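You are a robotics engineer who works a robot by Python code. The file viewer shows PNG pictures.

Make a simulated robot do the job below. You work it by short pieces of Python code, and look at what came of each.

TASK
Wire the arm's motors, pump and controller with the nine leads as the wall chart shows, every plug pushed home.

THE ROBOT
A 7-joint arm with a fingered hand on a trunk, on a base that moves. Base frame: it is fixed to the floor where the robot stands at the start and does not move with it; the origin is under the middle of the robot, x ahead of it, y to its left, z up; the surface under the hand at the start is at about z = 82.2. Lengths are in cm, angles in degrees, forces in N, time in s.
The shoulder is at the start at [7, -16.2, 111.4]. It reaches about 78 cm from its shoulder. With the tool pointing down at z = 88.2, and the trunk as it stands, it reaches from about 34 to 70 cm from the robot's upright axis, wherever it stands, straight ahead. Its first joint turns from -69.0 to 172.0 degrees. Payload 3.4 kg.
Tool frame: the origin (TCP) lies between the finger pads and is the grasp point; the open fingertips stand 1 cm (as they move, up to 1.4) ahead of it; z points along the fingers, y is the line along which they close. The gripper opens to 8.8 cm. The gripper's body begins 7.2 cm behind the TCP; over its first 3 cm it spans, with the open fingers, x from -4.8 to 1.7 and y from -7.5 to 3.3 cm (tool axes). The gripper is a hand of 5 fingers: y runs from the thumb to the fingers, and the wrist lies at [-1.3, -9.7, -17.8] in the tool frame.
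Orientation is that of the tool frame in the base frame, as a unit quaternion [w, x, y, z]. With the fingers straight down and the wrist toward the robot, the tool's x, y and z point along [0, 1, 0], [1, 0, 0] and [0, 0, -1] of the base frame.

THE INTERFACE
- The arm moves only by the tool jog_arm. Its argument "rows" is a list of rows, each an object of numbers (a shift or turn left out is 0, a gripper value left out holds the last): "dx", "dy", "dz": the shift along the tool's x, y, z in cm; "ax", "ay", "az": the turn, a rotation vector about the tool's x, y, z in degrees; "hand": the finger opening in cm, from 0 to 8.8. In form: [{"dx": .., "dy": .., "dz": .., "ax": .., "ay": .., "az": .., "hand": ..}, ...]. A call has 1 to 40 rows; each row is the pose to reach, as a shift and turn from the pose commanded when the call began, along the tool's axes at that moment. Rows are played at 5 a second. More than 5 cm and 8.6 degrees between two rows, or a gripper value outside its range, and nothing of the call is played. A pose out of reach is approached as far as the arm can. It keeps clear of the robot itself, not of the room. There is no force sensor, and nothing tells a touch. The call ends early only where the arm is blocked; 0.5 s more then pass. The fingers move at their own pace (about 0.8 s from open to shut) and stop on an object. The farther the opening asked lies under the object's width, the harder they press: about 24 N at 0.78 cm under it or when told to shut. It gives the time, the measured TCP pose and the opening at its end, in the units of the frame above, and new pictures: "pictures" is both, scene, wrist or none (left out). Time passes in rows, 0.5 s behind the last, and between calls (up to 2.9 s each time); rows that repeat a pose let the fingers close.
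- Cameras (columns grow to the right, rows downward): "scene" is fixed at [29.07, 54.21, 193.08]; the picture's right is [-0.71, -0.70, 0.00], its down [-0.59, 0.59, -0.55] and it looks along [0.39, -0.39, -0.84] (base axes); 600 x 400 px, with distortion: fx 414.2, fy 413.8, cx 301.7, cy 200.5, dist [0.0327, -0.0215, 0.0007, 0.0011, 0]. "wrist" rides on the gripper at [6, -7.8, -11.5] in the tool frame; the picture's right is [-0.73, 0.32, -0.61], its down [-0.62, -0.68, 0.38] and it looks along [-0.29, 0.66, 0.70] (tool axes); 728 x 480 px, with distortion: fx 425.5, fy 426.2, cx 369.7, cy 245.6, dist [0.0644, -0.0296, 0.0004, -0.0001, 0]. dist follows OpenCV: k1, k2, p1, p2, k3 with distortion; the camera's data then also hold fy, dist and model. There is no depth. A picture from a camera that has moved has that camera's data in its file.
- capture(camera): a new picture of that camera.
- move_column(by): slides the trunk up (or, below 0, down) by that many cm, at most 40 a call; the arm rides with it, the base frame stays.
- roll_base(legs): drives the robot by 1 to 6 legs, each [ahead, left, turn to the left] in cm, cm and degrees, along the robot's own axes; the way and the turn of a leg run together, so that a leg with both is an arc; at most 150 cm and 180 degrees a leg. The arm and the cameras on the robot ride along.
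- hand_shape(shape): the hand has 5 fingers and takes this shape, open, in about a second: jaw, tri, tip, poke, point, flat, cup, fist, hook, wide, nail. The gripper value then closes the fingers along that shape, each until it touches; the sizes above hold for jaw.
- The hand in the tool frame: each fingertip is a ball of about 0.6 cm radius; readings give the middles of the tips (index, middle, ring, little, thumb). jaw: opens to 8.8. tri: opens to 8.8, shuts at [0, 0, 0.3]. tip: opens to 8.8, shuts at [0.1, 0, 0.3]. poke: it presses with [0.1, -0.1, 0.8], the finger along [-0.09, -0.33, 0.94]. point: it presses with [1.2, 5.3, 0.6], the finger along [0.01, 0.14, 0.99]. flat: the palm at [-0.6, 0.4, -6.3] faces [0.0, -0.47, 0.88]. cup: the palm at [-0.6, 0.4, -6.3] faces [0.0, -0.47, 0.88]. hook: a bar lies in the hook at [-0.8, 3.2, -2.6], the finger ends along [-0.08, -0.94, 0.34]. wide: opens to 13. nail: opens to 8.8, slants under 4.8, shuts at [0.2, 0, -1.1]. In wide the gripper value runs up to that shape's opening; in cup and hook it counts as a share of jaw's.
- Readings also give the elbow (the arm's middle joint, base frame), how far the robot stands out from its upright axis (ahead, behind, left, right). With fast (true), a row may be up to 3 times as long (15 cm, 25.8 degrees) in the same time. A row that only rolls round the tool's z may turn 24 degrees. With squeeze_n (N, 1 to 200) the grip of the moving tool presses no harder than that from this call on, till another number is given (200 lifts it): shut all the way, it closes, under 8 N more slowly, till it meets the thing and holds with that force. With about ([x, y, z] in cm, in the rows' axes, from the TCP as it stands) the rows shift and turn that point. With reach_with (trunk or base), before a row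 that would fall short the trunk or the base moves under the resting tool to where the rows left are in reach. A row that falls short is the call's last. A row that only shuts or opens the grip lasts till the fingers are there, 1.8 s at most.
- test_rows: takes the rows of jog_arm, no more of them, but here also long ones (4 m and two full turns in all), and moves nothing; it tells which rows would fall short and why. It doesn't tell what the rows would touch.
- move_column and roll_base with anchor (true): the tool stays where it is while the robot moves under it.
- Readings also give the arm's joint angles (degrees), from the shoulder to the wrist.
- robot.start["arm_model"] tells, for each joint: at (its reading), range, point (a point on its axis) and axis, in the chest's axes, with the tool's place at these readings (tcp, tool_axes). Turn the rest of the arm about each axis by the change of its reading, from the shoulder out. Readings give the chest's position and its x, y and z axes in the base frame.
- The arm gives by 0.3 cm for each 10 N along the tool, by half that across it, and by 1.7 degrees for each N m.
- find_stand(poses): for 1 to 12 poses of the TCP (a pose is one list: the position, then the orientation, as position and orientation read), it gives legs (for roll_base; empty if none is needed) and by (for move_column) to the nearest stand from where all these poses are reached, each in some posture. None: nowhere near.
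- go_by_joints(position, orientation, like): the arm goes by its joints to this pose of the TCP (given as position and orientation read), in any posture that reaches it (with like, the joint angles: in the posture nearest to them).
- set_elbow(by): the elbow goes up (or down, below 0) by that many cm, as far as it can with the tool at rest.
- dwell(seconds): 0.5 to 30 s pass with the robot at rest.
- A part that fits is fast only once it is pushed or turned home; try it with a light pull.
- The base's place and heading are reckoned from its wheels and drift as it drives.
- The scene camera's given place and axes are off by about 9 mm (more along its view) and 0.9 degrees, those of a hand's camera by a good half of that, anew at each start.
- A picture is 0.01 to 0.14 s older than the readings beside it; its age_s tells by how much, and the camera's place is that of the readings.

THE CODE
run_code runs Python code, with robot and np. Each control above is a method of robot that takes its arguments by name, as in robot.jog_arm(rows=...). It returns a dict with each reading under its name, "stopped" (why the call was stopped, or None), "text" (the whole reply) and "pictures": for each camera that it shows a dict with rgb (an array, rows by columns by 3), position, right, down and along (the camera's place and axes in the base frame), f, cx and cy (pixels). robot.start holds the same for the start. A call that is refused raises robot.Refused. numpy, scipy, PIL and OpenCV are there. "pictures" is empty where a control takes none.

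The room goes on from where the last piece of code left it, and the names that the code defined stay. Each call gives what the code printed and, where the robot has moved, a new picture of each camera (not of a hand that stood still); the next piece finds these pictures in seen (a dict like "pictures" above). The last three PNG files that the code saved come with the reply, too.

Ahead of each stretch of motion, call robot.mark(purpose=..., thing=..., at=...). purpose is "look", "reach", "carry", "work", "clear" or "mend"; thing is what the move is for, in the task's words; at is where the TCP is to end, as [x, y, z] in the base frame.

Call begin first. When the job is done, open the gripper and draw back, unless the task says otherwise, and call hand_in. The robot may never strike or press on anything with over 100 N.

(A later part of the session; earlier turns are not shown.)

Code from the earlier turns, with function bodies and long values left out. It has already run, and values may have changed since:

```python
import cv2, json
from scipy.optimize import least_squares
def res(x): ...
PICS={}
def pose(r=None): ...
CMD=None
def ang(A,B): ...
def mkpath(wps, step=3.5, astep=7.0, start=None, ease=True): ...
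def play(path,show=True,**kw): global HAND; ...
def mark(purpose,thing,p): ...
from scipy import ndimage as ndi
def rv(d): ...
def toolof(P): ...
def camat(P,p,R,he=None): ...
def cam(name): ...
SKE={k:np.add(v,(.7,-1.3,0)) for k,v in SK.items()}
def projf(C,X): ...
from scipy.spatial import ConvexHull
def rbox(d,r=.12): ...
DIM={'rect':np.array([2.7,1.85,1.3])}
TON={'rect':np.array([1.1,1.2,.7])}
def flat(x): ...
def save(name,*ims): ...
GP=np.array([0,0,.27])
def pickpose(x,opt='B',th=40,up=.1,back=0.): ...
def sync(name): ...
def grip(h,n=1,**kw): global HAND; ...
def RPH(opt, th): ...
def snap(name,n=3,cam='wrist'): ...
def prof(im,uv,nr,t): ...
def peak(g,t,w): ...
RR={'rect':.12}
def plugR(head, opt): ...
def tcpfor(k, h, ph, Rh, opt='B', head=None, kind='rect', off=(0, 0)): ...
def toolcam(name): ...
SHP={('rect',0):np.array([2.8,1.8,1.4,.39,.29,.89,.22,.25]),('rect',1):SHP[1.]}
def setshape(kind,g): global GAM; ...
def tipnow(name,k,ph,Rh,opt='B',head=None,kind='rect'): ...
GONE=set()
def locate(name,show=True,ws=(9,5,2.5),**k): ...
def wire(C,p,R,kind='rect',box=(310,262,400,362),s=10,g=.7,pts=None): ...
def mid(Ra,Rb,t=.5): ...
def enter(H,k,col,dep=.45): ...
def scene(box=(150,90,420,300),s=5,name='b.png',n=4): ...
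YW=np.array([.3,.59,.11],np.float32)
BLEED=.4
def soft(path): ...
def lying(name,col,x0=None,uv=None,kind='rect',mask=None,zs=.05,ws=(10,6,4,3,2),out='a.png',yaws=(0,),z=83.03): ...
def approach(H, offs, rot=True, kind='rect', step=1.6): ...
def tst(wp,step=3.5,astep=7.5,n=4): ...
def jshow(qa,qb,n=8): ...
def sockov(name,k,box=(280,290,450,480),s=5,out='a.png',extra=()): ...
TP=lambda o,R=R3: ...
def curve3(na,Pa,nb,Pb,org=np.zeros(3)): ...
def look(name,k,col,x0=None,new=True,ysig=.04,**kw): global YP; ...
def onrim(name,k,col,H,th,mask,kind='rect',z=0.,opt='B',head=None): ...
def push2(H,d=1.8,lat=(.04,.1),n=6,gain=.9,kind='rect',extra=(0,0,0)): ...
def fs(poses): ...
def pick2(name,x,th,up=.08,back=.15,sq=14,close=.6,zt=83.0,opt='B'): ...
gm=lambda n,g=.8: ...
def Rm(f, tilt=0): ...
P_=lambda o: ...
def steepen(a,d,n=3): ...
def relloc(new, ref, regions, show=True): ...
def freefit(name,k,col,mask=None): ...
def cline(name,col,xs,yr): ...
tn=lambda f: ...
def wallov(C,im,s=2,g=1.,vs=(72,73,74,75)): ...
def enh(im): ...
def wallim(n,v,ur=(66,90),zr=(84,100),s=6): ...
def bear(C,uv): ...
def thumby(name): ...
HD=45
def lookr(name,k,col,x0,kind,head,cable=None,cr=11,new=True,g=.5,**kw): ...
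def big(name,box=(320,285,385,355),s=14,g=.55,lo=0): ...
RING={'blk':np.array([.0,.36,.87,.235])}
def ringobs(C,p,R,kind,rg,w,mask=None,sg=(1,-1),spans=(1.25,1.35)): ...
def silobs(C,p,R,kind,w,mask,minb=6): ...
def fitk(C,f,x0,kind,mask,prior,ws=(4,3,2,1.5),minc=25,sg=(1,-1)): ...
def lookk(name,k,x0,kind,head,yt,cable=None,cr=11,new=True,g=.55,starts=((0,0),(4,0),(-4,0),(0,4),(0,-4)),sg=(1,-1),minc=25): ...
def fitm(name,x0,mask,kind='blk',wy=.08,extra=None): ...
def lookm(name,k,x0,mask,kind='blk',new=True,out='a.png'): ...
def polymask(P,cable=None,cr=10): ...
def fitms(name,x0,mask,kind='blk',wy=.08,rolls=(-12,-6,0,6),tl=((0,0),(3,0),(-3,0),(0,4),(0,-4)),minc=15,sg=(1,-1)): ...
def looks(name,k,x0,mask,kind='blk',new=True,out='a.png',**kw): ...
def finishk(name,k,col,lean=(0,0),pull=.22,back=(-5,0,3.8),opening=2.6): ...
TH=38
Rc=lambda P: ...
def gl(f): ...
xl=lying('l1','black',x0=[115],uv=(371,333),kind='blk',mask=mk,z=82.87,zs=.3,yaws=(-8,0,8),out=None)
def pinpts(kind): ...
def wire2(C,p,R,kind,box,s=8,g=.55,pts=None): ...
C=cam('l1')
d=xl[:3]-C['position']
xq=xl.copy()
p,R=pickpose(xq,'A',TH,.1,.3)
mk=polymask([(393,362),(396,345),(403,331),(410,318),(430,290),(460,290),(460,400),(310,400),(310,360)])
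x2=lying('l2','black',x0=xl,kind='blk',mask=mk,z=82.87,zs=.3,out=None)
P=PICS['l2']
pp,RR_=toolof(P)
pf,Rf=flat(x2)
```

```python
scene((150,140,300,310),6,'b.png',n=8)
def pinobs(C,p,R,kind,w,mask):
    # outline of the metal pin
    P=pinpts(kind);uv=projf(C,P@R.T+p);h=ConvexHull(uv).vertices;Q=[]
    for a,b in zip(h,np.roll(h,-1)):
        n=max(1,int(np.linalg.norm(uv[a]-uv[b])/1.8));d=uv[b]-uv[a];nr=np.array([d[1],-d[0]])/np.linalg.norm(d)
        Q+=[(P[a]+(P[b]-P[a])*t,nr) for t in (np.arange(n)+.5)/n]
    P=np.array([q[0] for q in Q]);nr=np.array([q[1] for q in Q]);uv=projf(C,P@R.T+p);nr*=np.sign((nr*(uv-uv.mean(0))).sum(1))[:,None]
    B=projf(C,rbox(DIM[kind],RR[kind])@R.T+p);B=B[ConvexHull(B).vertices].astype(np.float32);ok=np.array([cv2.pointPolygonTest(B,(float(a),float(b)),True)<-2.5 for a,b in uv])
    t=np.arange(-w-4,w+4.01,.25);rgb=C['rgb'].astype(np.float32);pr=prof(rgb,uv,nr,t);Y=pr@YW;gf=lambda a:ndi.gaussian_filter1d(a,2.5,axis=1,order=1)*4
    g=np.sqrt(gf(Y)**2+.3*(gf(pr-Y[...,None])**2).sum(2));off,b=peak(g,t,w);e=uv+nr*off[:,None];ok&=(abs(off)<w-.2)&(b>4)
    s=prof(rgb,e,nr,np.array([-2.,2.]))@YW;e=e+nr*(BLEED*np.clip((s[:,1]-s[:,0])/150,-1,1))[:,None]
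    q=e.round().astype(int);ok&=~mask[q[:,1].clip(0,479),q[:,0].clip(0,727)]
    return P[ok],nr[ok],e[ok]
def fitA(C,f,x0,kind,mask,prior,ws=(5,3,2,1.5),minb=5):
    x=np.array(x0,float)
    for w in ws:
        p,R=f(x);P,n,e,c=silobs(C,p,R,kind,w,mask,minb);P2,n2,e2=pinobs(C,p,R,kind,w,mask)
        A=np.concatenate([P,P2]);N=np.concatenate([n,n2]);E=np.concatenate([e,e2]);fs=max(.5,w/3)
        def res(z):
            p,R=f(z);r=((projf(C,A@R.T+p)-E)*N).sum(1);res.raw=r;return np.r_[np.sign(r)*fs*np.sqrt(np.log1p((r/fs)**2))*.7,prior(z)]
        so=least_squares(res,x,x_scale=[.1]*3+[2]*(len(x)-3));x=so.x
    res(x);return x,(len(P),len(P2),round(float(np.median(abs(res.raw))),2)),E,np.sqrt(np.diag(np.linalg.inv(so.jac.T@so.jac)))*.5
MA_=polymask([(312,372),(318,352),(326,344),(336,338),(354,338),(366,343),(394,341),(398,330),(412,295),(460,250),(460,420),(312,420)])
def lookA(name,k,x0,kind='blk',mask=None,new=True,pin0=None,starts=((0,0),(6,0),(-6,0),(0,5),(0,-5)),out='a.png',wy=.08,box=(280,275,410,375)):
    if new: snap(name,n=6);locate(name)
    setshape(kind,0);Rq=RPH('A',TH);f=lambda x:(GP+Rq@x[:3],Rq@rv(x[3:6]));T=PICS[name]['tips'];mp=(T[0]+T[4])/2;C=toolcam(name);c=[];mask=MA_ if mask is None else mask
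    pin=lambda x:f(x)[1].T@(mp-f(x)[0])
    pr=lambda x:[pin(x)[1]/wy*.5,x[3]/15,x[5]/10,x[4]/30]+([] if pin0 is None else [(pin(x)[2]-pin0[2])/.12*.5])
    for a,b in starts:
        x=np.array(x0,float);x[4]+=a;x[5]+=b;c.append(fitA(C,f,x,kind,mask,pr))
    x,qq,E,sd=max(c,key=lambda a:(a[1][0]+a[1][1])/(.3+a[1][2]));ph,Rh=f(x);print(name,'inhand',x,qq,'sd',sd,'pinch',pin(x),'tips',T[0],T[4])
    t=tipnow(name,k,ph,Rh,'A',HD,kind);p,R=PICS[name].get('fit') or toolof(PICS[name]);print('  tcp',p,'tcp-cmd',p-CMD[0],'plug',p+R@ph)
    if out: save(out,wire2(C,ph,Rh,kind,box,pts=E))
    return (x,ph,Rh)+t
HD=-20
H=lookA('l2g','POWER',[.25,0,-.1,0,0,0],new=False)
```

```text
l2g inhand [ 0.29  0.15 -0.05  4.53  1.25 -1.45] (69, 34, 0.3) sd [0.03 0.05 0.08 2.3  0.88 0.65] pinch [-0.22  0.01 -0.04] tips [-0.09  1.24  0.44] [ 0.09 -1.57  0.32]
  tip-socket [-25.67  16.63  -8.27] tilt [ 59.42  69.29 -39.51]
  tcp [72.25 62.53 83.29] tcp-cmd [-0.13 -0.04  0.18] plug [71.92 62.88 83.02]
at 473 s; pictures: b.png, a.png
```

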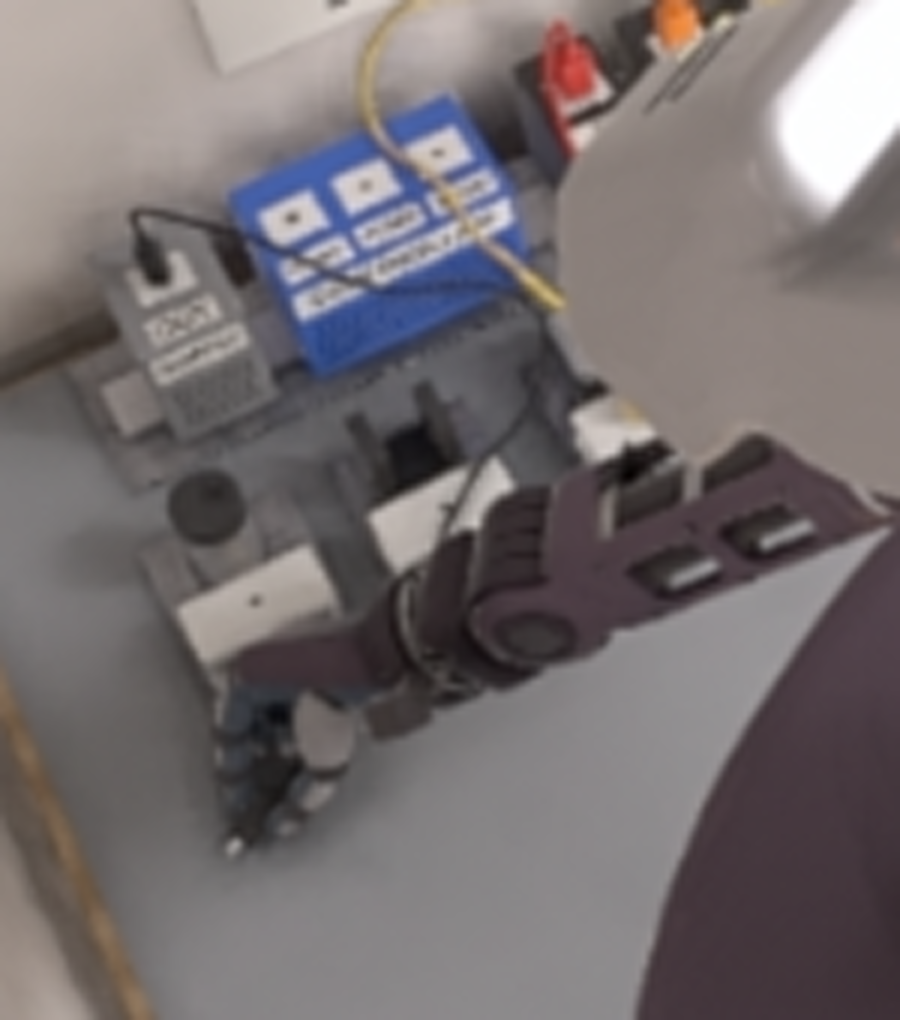

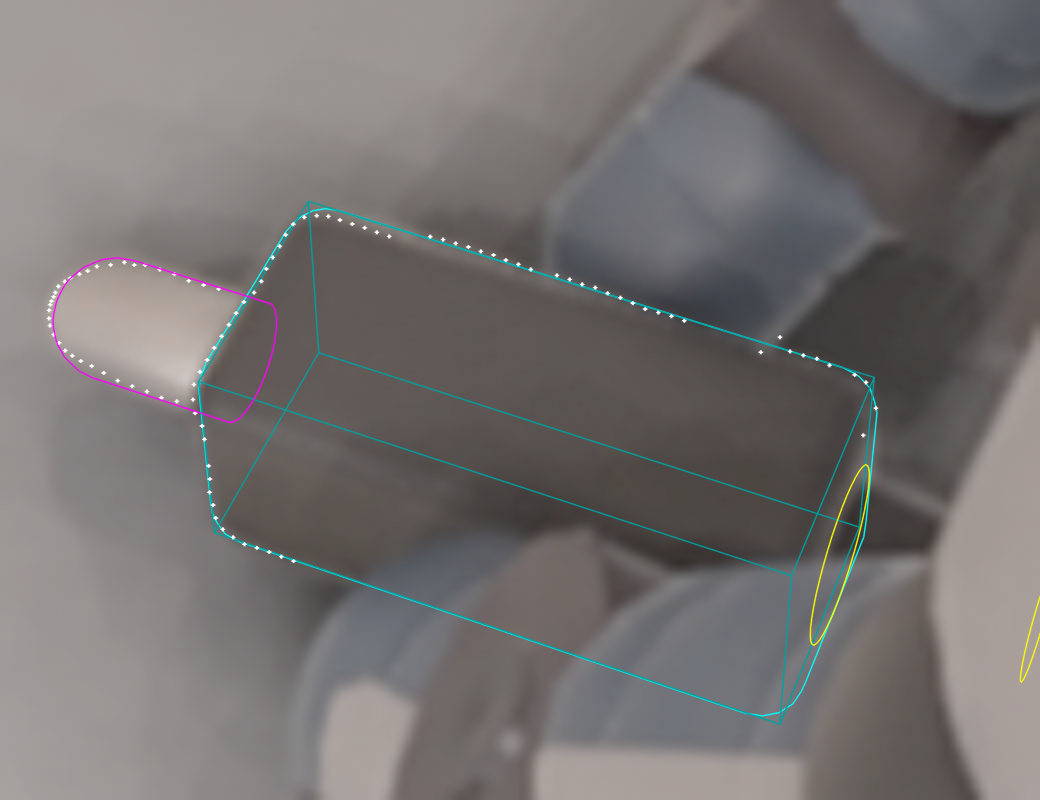

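```python
sync('l2g');pa,Ra=CMD
for hd in (-30,-15,0):
    pt,Rt=tcpfor('POWER',.6,H[1],RPH('A',TH),'A',hd,'blk');print(hd,ang(Ra,Rt),pt,'cam',pt+Rt@np.array([6.4,-8.5,-12.3]),'idx',pt+Rt@np.array([.6,3.2,-3]),'imcp',pt+Rt@np.array([.8,2.2,-7]))
HD=-15;pt,Rt=tcpfor('POWER',.6,H[1],RPH('A',TH),'A',HD,'blk')
wp=[(pa+[0,-.5,4],mid(Ra,Rt,.08)),(np.array([76,58,95.]),mid(Ra,Rt,.5)),(np.array([85,52,100.]),mid(Ra,Rt,.9)),(pt+[-2.5,.3,3],Rt)]
tst(wp+[(pt,Rt),(pt-[0,0,2.6],Rt)],n=3)
C=camat(PICS['l2g'],pt+[-2.5,.3,3],Rt);print(projf(C,np.array([SKE[k] for k in ('OUT','POWER','PUMP','STOP')])))
C=camat(PICS['l2g'],pt,Rt);print(projf(C,np.array([SKE[k] for k in ('OUT','POWER','PUMP','STOP')])))
```

```text
-30 95.18356375105724 [96.49 48.62 94.61] cam [80.43 48.07 97.14] idx [95.72 52.75 95.98] imcp [92.38 53.52 98.28]
-15 100.20111024428404 [96.42 48.57 94.61] cam [81.06 43.88 97.14] idx [94.61 52.36 95.98] imcp [91.19 52.25 98.28]
0 106.6177646628249 [96.38 48.5  94.61] cam [82.74 40.   97.14] idx [93.64 51.7  95.98] imcp [90.37 50.7  98.28]
sim: 19 rows worst 0.0 0.0 min margin 29.7 max step 10.0 end [ 39.  34. -62.  52. -22. -13.  24.] -77
clear: {'boxes': (0.8, 'lit', 0), 'drives': (1.1, 'thb2', 18)}
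every row is in reach
  best margins [57, 57, 48, 40, 33, 30, 34, 45, 58, 50]
   [ 19.  28. -50.  73.  40. -18.  41.] -57
   [ 17.  31. -45.  90.  21. -35.  44.] -53
   [ 21.  37. -51.  99.  11. -45.  40.] -59
   [ 29.  43. -59. 104.   4. -51.  32.] -69
   [ 37.  49. -67. 101.  -3. -48.  22.] -79
   [ 42.  47. -71.  79.  -7. -30.  19.] -85
   [ 39.  34. -62.  52. -22. -13.  24.] -77
[[287.27 188.2 ]
 [218.38 316.16]
 [164.74 414.42]
 [ 95.71 541.05]]
[[339.79 163.51]
 [270.93 307.9 ]
 [214.96 423.82]
 [138.88 581.27]]
at 473 s; pictures: scene, wrist
```

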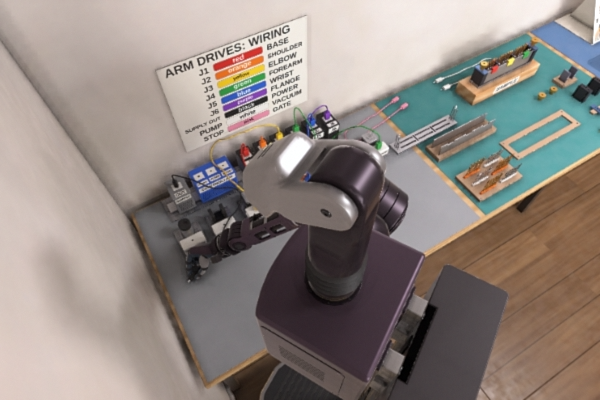

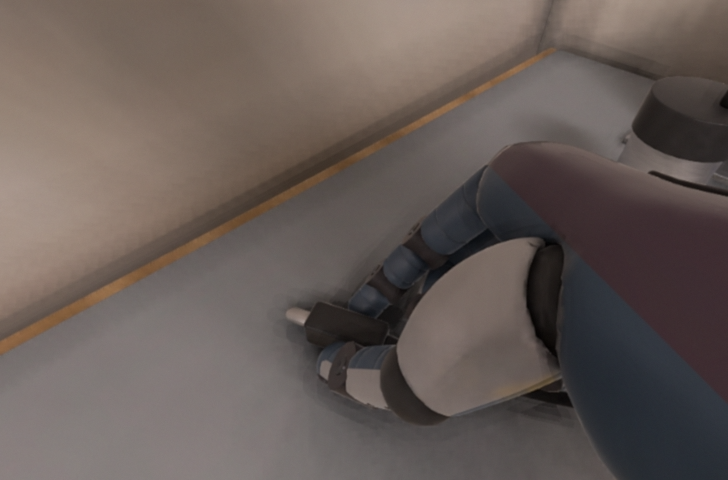

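```python
wp=[(pa+[0,-.5,4],mid(Ra,Rt,.08)),(np.array([76,58,95.]),mid(Ra,Rt,.5)),(np.array([85,52,100.]),mid(Ra,Rt,.9)),(pt+[-3,.4,3.2],Rt)]
mark('carry','black lead plug to POWER',pt)
play(soft(mkpath(wp,3.2,7)))
H=lookA('l3','POWER',H[0],starts=((0,0),(8,0),(-8,0),(16,0),(-16,0),(0,6),(0,-6)))
scene((150,120,300,290),6,'b.png')
```

```text
t 477.7 p [93.56 49.12 97.69] w 1.12 q [35.7, 43.4, -59.3, 77.7, -5.3, -28.8, 7.8] stop None
  err [ 0.13  0.15 -0.12] [ 0.02 -0.12 -0.08]
  l3 136 med 0.17 [ 0.1   0.02  0.02 -0.03 -0.11 -0.1 ] +- [0.01 0.01 0.01]
l3 inhand [ 0.3   0.23  0.12  3.98 -3.55 -2.03] (84, 36, 0.09) sd [0.02 0.03 0.05 2.11 0.71 0.51] pinch [-0.18 -0.09  0.06] tips [0.11 0.89 0.28] [ 0.26 -1.17  0.15]
  tip-socket [-3.1   0.7   3.61] tilt [ 2.89  2.68 -4.14]
  tcp [93.61 49.17 97.63] tcp-cmd [ 0.19  0.21 -0.18] plug [93.64 48.93 97.16]
at 478 s; pictures: scene, wrist, a.png, b.png
```

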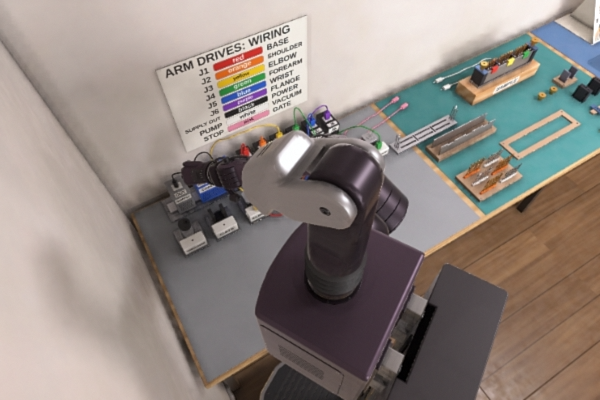

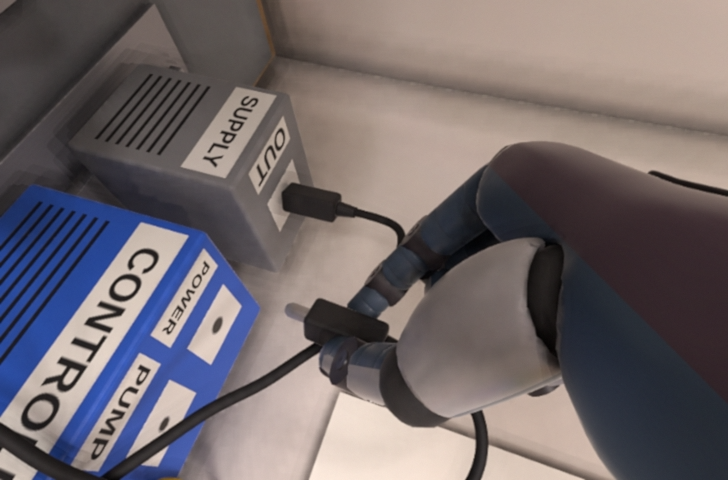

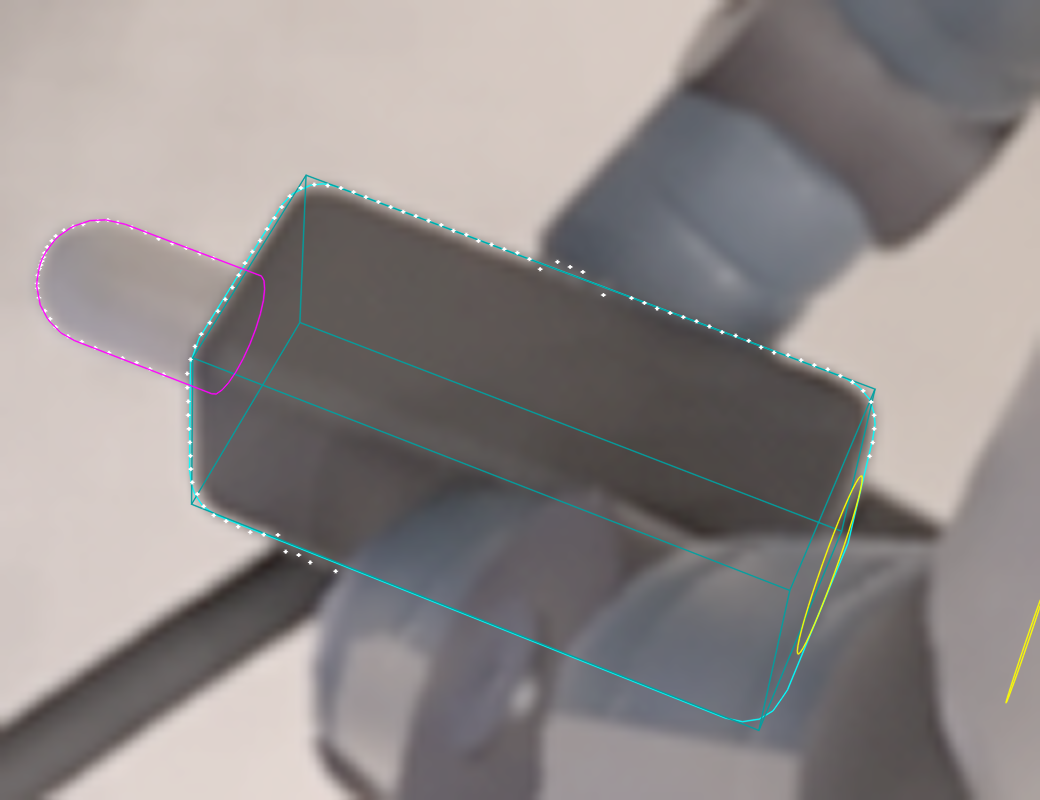

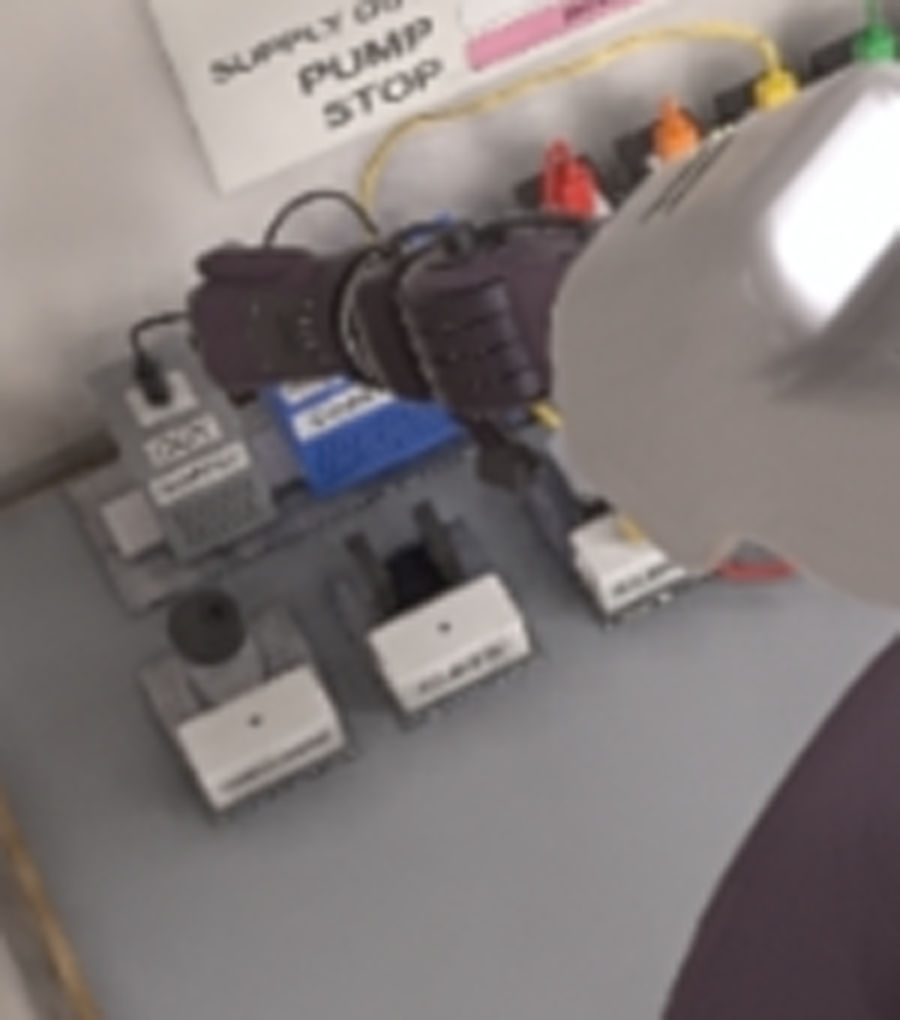

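```python
approach(H,[(-.8,.15,1.7),(0,0,.5)],rot=True,kind='blk')
MA_=polymask([(312,372),(318,348),(326,340),(336,334),(354,334),(366,340),(394,339),(398,330),(412,295),(460,250),(460,420),(312,420)])
H=lookA('l4','POWER',H[0],box=(255,270,400,375))
```

```text
t 479.2 p [96.39 48.48 94.56] w 1.11 q [36.1, 36.3, -56.7, 61.2, -13.8, -20.0, 8.2] stop None
  err [-0.    0.08 -0.12] [-0.13 -0.3  -0.18]
  l4 130 med 0.16 [ 0.12  0.02  0.03 -0.07 -0.12 -0.05] +- [0.01 0.   0.  ]
l4 inhand [ 0.3   0.22  0.1   3.69 -3.7  -1.73] (83, 35, 0.11) sd [0.02 0.03 0.05 2.1  0.75 0.53] pinch [-0.18 -0.08  0.07] tips [0.11 0.89 0.28] [ 0.26 -1.17  0.15]
  tip-socket [-0.02 -0.14  0.55] tilt [-0.36 -0.05 -3.85]
  tcp [96.54 48.49 94.55] tcp-cmd [ 0.15  0.09 -0.13] plug [96.62 48.23 94.1 ]
at 479 s; pictures: scene, wrist, a.png
```

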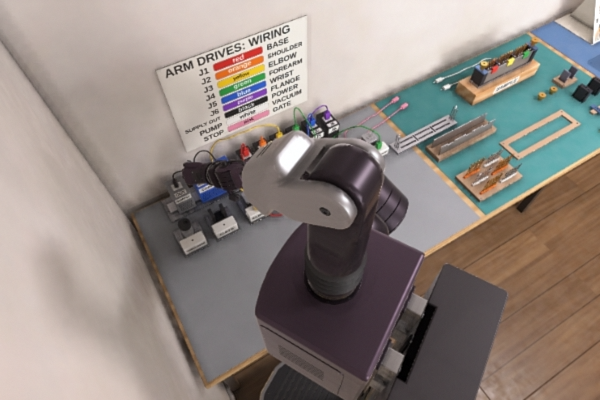

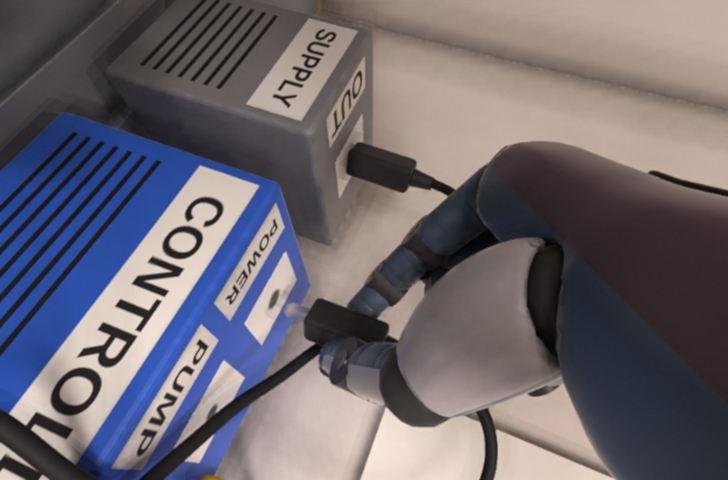

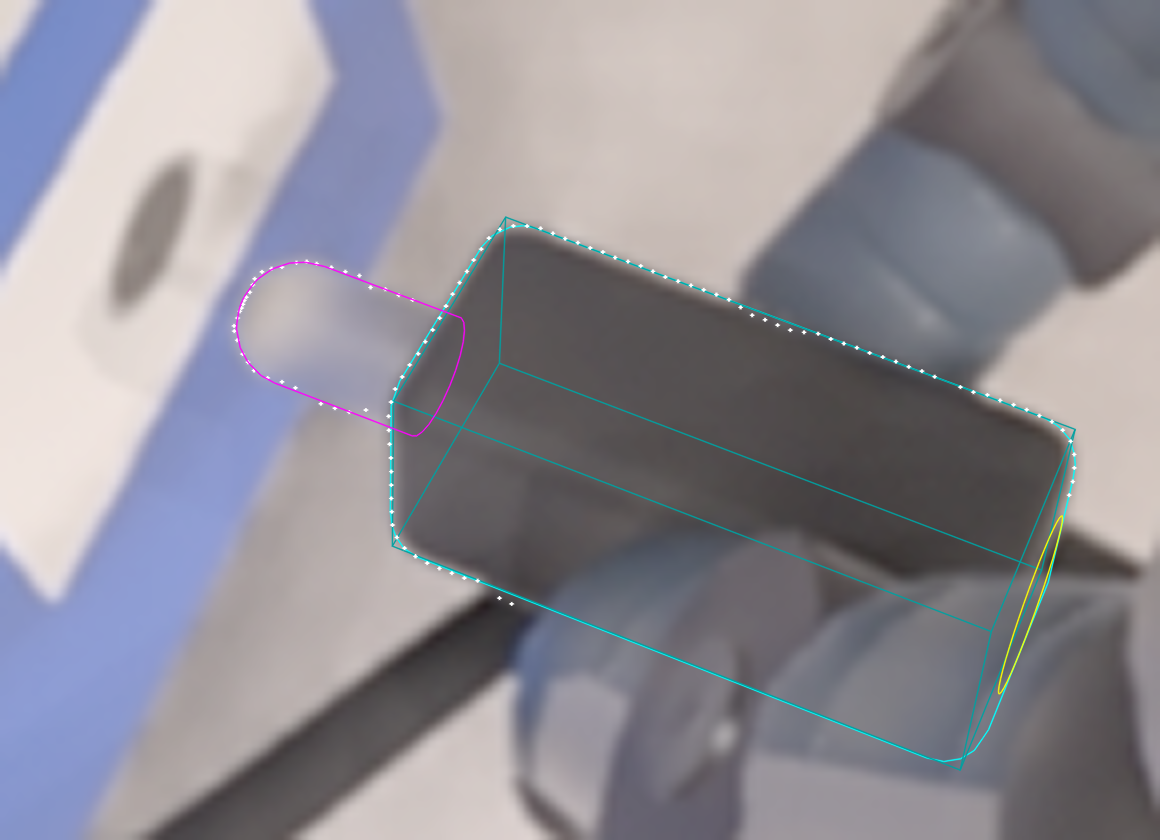

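```python
for n in ('l3','l4'):
    C=cam(n);Rw=plugR(64,'B');f=lambda x:(SKE['OUT']+x[:3]+[0,0,DIM['blk'][0]/2],rv(x[3:6])@Rw)
    x=np.zeros(6);mk=np.zeros((480,728),bool);uv=projf(C,np.array([SKE['OUT']+[0,0,3.1],SKE['OUT']+[0,0,4.5]]));mk=polymask([(0,0),(1,1),(0,1)],uv,9)
    for w in (4,3,2,1.5):
        p,R=f(x);P,nr,e,c=silobs(C,p,R,'blk',w,mk,6)
        def res(z):
            p,R=f(z);r=((projf(C,P@R.T+p)-e)*nr).sum(1);res.raw=r;return np.r_[np.sign(r)*.5*np.sqrt(np.log1p((r/.5)**2)),z[3:]/[3,3,10]]
        x=least_squares(res,x,x_scale=[.1]*3+[2]*3).x
    r=SKE['OUT']+[0,0,1.4]-C['position'];print(n,x,np.median(abs(res.raw)),len(P),'along ray',x[:3]@r/np.linalg.norm(r),np.linalg.norm(r))
C=cam('l4');print(projf(C,SKE['POWER'][None]))
save('a.png',wire2(C,*f(x),'blk',(330,125,440,205),pts=e))
```

```text
l3 [-0.23 -0.09  0.11 -0.64 -0.93  1.09] 0.08112846064191395 122 along ray -0.269994187423746 21.336365487820768
l4 [-0.19 -0.16  0.08  0.95  0.26  1.73] 0.06389373505392273 122 along ray -0.25766774271958787 18.37608085944819
[[273.08 298.86]]
at 479 s; pictures: a.png
```

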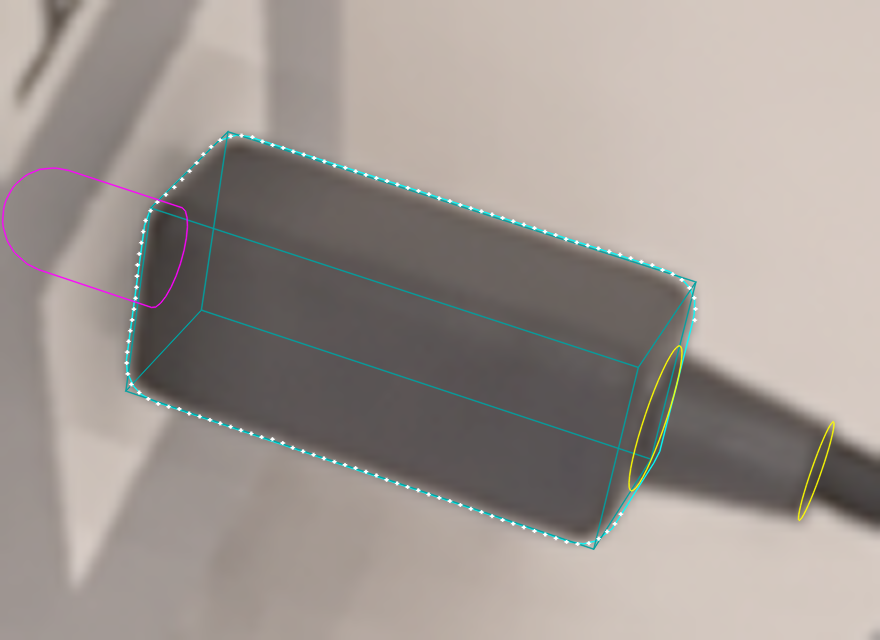

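```python
SHP[('blk',0)]=SHP[('blk',0)]*1.0135;TON['blk']=TON['blk']*1.0135;RING['blk']=RING['blk']*1.0135
H=lookA('l4','POWER',H[0],box=(255,270,400,375),new=False,out=None)
H=lookA('l4','POWER',H[0],box=(255,270,400,375),new=False,out=None,wy=1)
```

```text
l4 inhand [ 0.33  0.14 -0.03  3.21 -3.37 -1.98] (83, 35, 0.13) sd [0.02 0.03 0.05 1.97 0.73 0.52] pinch [-0.21  0.    0.2 ] tips [0.11 0.89 0.28] [ 0.26 -1.17  0.15]
  tip-socket [ 0.14 -0.09  0.49] tilt [-0.22 -0.42 -3.37]
  tcp [96.54 48.49 94.55] tcp-cmd [ 0.15  0.09 -0.13] plug [96.77 48.27 94.08]
l4 inhand [ 0.33  0.14 -0.03  3.25 -3.37 -1.99] (83, 35, 0.12) sd [0.02 0.04 0.06 2.03 0.77 0.55] pinch [-0.21  0.    0.2 ] tips [0.11 0.89 0.28] [ 0.26 -1.17  0.15]
  tip-socket [ 0.14 -0.09  0.49] tilt [-0.21 -0.42 -3.4 ]
  tcp [96.54 48.49 94.55] tcp-cmd [ 0.15  0.09 -0.13] plug [96.77 48.27 94.08]
at 479 s; pictures: none, as the robot has not moved
```

```python
FREE=PICS['l4']['fit'][0]-CMD[0]
enter(H[:3]+(H[3]*[.85,.85,1],H[4]),'POWER','black',dep=.4)
H=lookA('l5','POWER',H[0],box=(255,270,400,375));print(PICS['l5']['fit'][0]-CMD[0]-FREE)
```

```text
t 480.5 p [96.13 48.68 93.79] w 1.08 q [35.1, 35.0, -55.2, 59.6, -16.1, -19.0, 8.8] stop None
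  err [-0.14  0.2  -0.  ] [-0.07 -0.24 -0.  ]
  l5 124 med 0.15 [ 0.14 -0.06  0.02 -0.09 -0.23 -0.03] +- [0.02 0.   0.01]
l5 inhand [ 0.22  0.15 -0.02  2.17  2.36 -2.36] (82, 27, 0.16) sd [0.02 0.04 0.06 1.85 0.87 0.63] pinch [-0.17 -0.03  0.13] tips [0.11 0.89 0.28] [ 0.11 -1.14  0.15]
  tip-socket [ 0.11  0.03 -0.15] tilt [-1.31 -6.05 -2.15]
  tcp [96.3  48.67 93.78] tcp-cmd [ 0.02  0.18 -0.01] plug [96.5  48.44 93.42]
[-0.12  0.09  0.12]
at 481 s; pictures: scene, wrist, a.png
```

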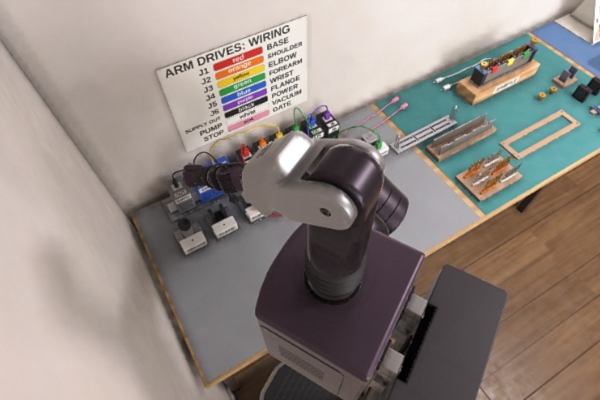

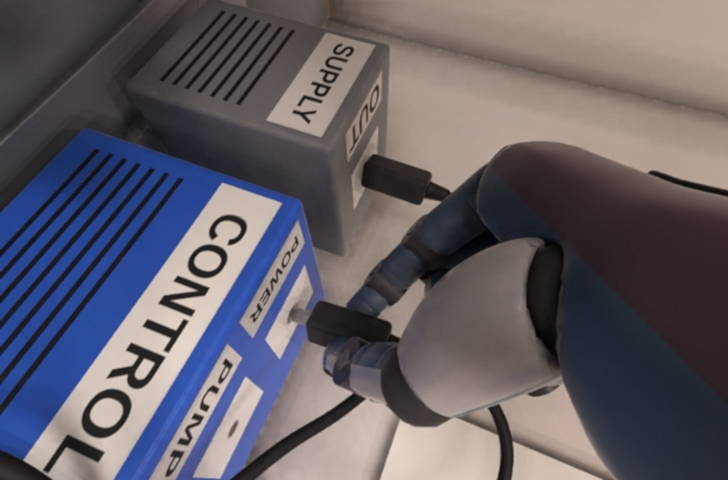

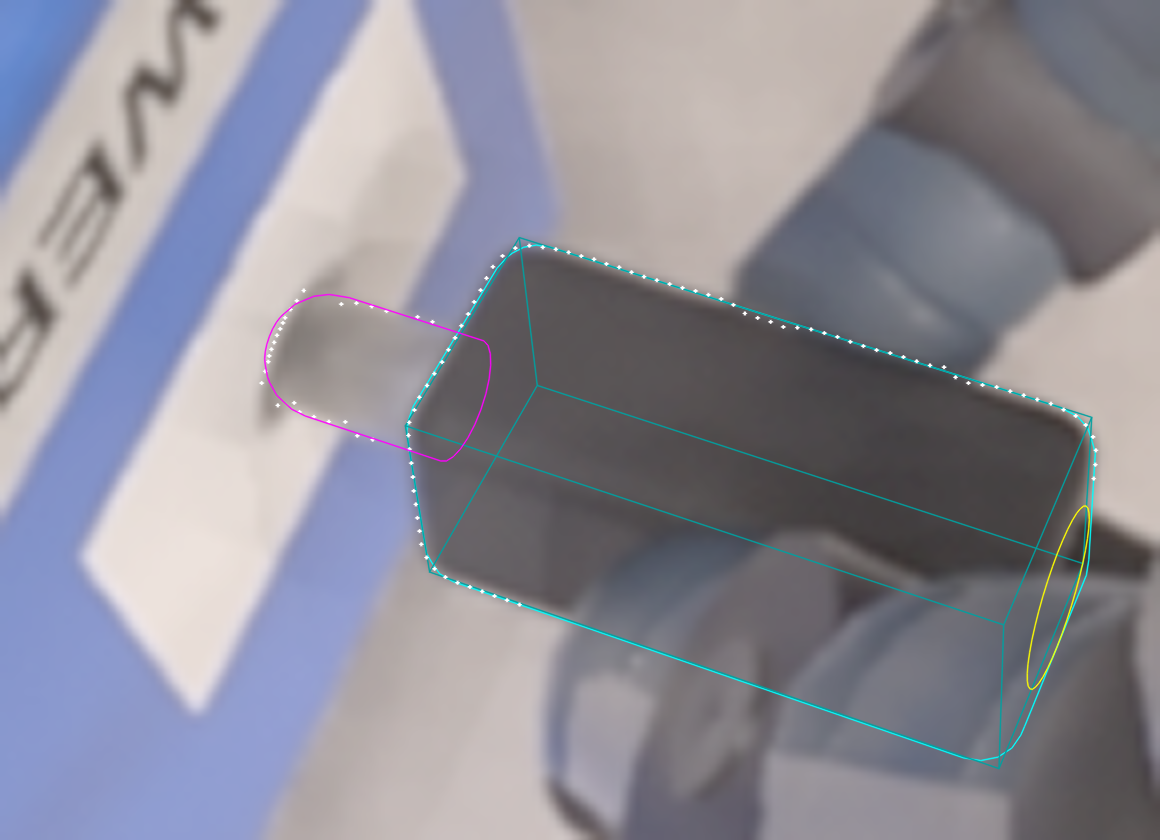

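```python
push2(H,.9,lat=(0.02,-.08),n=5,kind='blk',gain=.85)
H=lookA('l6','POWER',H[0],box=(255,270,400,375));print(PICS['l6']['fit'][0]-CMD[0]-FREE)
```

```text
t 481.9 p [96.51 48.6  93.27] w 0.78 q [40.8, 36.3, -63.9, 56.4, -2.6, -16.6, 6.3] stop None
  err [-0.03  0.24  0.35] [ 0.12 -0.16 -0.12]
  l6 120 med 0.16 [ 0.07  0.02  0.08 -0.06 -0.23 -0.04] +- [0.01 0.   0.01]
l6 inhand [ 0.06  0.05  0.01 -5.12 -7.64  7.61] (66, 22, 0.19) sd [0.02 0.03 0.05 2.15 1.05 0.66] pinch [-0.12 -0.09  0.04] tips [0.11 0.89 0.28] [-0.15 -0.79  0.13]
  tip-socket [-0.34 -0.11 -0.37] tilt [-7.07 11.49  5.08]
  tcp [96.57 48.65 93.38] tcp-cmd [0.04 0.29 0.45] plug [96.75 48.55 93.15]
[-0.11  0.2   0.58]
at 482 s; pictures: scene, wrist, a.png
```

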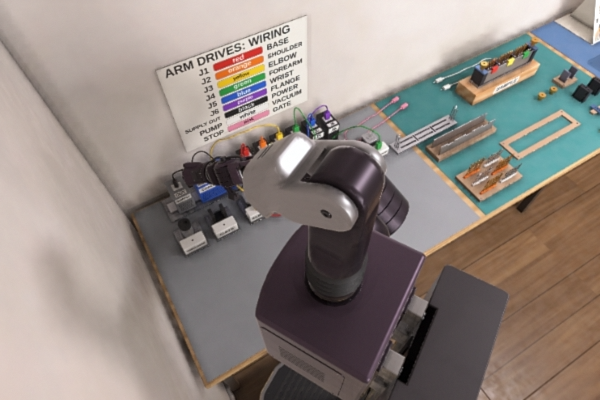

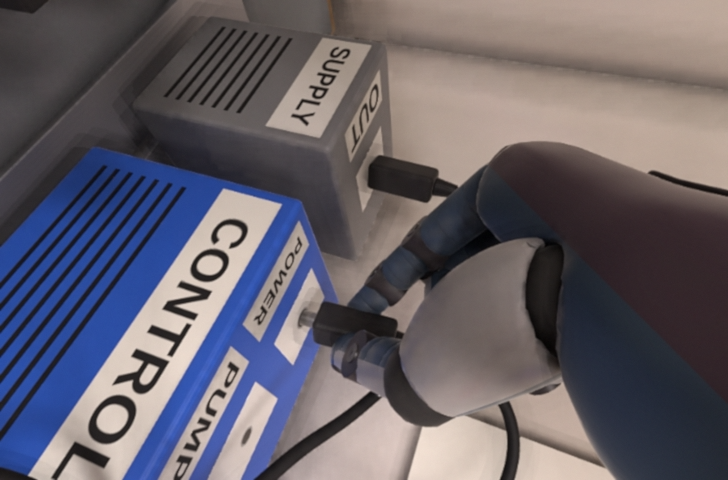

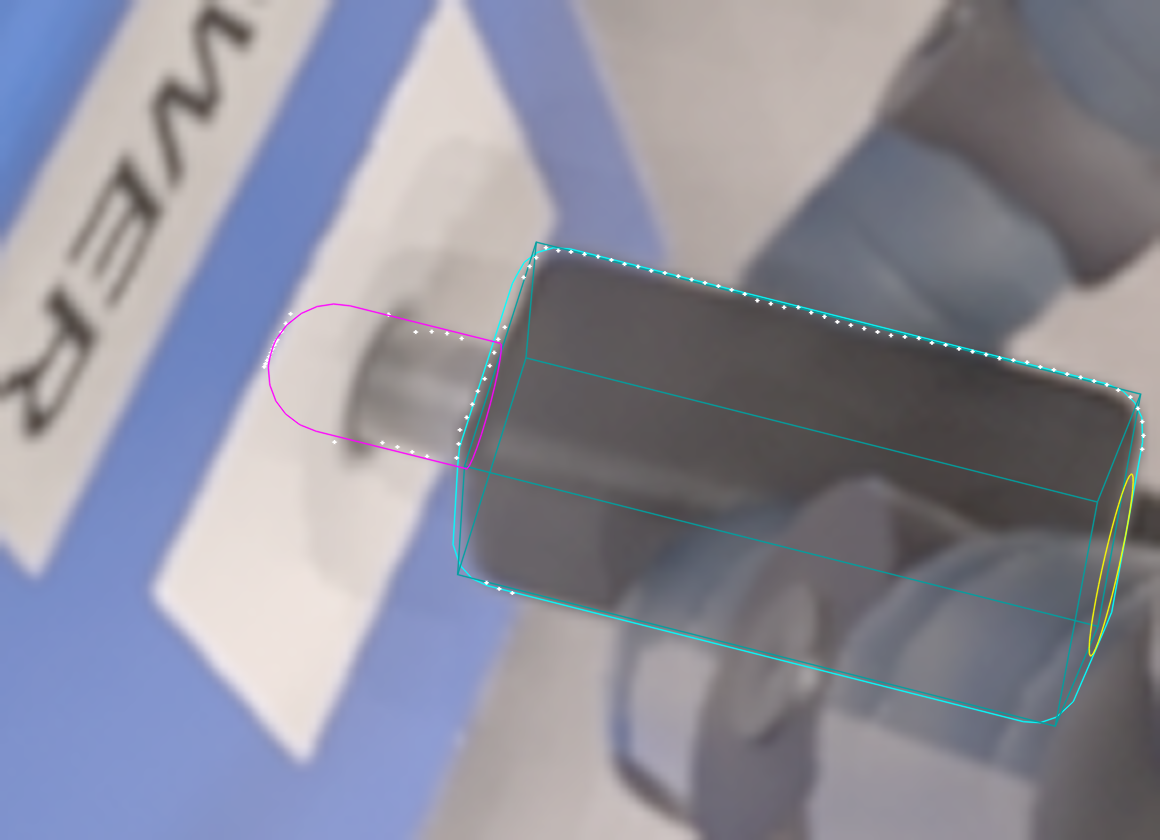

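```python
def seatA(name,k,z0=-.5,kind='blk',mask=None,new=False,rolls=(-10,0,10),box=(255,270,410,375),out='a.png',opt='A',head=None):
    if new: snap(name,n=6);locate(name)
    setshape(kind,0);C=cam(name);Rw=plugR(HD if head is None else head,opt);L=DIM[kind][0]/2+TON[kind][0];mask=MA_ if mask is None else mask;c=[]
    # x: the axis at the plate (0,1), depth of the tip, turn
    f=lambda x:(SKE[k]+[x[0],x[1],0]-(rv(x[3:6])@Rw)[:,0]*(L+x[2]),rv(x[3:6])@Rw)
    for r in rolls:
      for z in np.atleast_1d(z0):
        x=np.array([0,0,z,0,0,r],float)
        for w in (7,5,3,2,1.5):
            p,R=f(x);P,nr,e,_=silobs(C,p,R,kind,w,mask,5);fs=max(.5,w/3)
            def res(y):
                p,R=f(y);r=((projf(C,P@R.T+p)-e)*nr).sum(1);res.raw=r;return np.r_[np.sign(r)*fs*np.sqrt(np.log1p((r/fs)**2))*.7,y[:2]/.03*.5,y[3:]/[10,10,30]]
            x=least_squares(res,x,x_scale=[.1]*3+[2]*3).x
        res(x);c.append((len(P)/(.3+np.median(abs(res.raw))),x,e,len(P),np.median(abs(res.raw))))
    _,x,e,n,m=max(c,key=lambda a:a[0]);p,R=f(x);pt_,Rt_=PICS[name]['fit'];T=PICS[name]['tips']
    print(name,k,'axis,depth,tilt',x,n,round(m,2),'tips in plug',R.T@(pt_+Rt_@T[0]-p),R.T@(pt_+Rt_@T[4]-p),'load',pt_-CMD[0]-FREE)
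    if out: save(out,wire(C,p,R,kind,box=box,s=7,g=.55,pts=e))
    ph,Rh=Rt_.T@(p-pt_),Rt_.T@R;return (x,ph,Rh,p+R[:,0]*L-SKE[k],x[3:6].copy())
MA_=polymask([(322,372),(326,348),(336,338),(348,334),(362,327),(374,332),(398,336),(402,330),(412,295),(460,250),(460,420),(312,420)])
H=seatA('l6','POWER',z0=(-.3,-.5))
```

```text
l6 POWER axis,depth,tilt [ 0.    0.02 -0.4  -5.03  3.92  2.38] 82 0.12 tips in plug [ 0.01 -0.94  0.04] [-0.18  0.75  0.07] load [-0.11  0.2   0.58]
at 482 s; pictures: a.png
```

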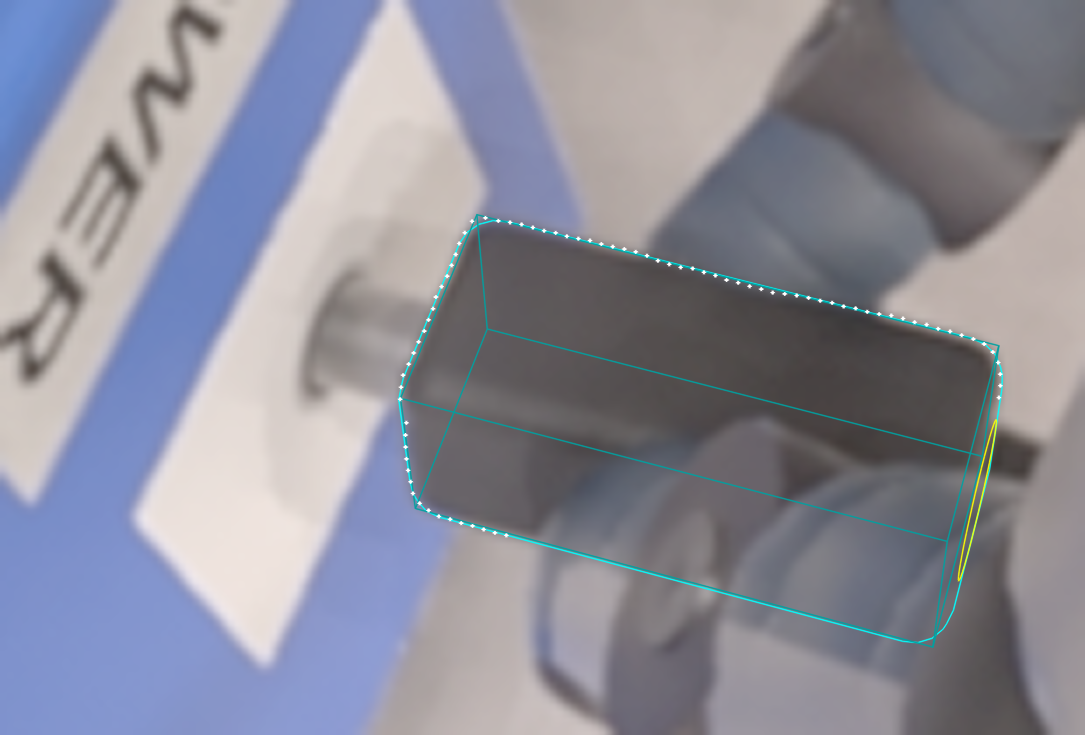

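```python
push2(H,.85,lat=(0.0,-.06),n=5,kind='blk',gain=.9)
H=seatA('l7','POWER',z0=(-.6,-.9),new=True)
```

```text
t 483.2 p [96.31 48.38 92.7 ] w 0.78 q [32.6, 32.6, -47.8, 53.8, -17.6, -9.6, 9.2] stop None
  err [-0.06  0.27  0.62] [ 0.2  -0.34  0.04]
  l7 59 med 0.15 [ 0.13  0.04  0.01 -0.15 -0.1  -0.  ] +- [0.02 0.   0.01]
l7 POWER axis,depth,tilt [ 0.01  0.01 -0.95 -0.4   0.5  -0.3 ] 81 0.13 tips in plug [ 0.06 -0.91  0.11] [-0.14  0.79  0.06] load [-0.11  0.24  0.82]
at 483 s; pictures: scene, wrist, a.png
```

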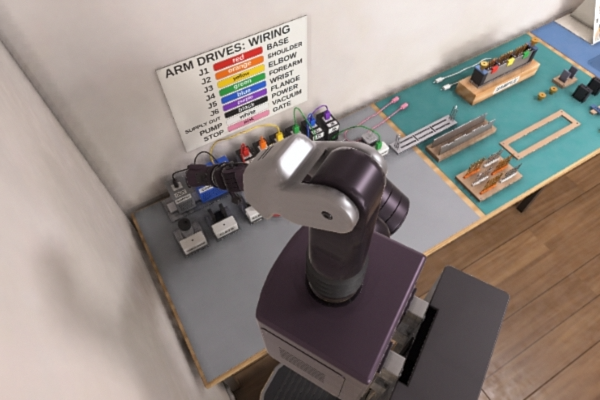

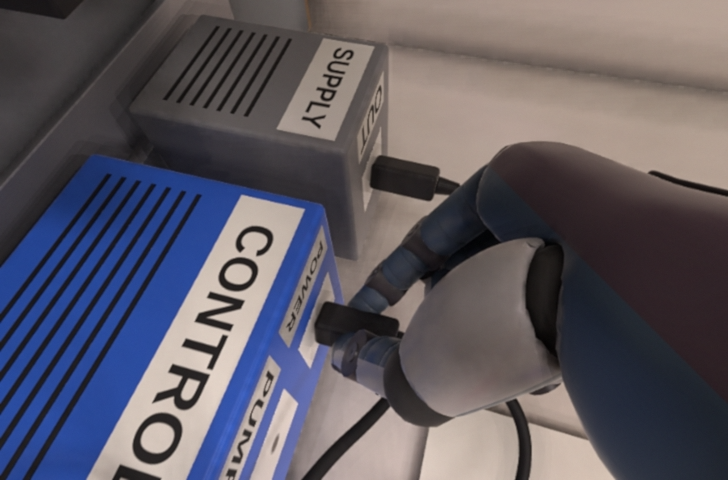

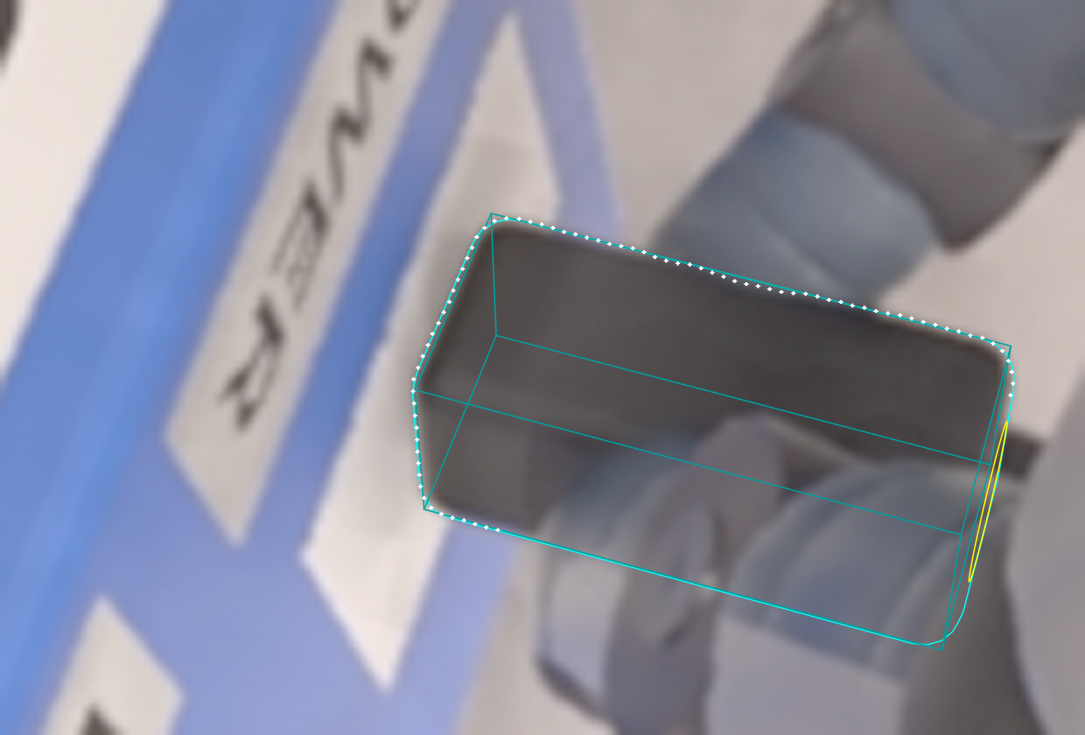

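```python
p2,R2,back=finishk('l7','POWER','black',pull=.25,back=(-7,0,3))
H2=seatA('l8','POWER',z0=(-.9,),new=True,out=None)
if H2[0][2]<-.88:
    op=2.5;mark('clear','black lead plug',p2+back)
    play([(p2,R2,op),(p2+back*.2,R2,op),(p2+back*.55,R2,op),(p2+back*.9,R2,op),(p2+back,R2,op)]);GONE.add('POWER')
    H2=seatA('l8z','POWER',z0=(-.9,),new=True,mask=np.zeros((480,728),bool),box=(200,200,360,330))
    scene((150,120,300,290),6,'b.png')
```

```text
t 484.0 p [96.36 48.38 93.  ] w 0.77 q [32.8, 34.0, -49.5, 56.5, -15.8, -11.5, 9.3] stop None
  err [ 0.09  0.03 -0.31] [ 0.14 -0.04  0.17]
  pull raw [ 0.09  0.03 -0.31]
  l8 88 med 0.18 [ 0.04 -0.01 -0.   -0.06 -0.23 -0.02] +- [0.02 0.01 0.01]
l8 POWER axis,depth,tilt [ 0.    0.01 -0.95 -0.06  0.1  -0.5 ] 85 0.09 tips in plug [-0.14 -0.92  0.1 ] [-0.2   0.9   0.23] load [ 0.   0.  -0.2]
t 486.1 p [89.66 50.31 96.08] w 2.57 q [25.5, 41.1, -51.1, 83.8, -15.3, -30.6, 10.9] stop None
  err [ 0.16  0.14 -0.23] [ 0.04 -0.19  0.1 ]
  l8z 99 med 0.14 [ 0.16 -0.05  0.   -0.09 -0.12 -0.03] +- [0.02 0.01 0.01]
l8z POWER axis,depth,tilt [-0.    0.   -0.95  0.32 -0.05 -1.19] 114 0.06 tips in plug [-3.34 -1.8   6.92] [-3.22  2.02  6.85] load [ 0.08 -0.02 -0.07]
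at 486 s; pictures: scene, wrist, a.png, b.png
```

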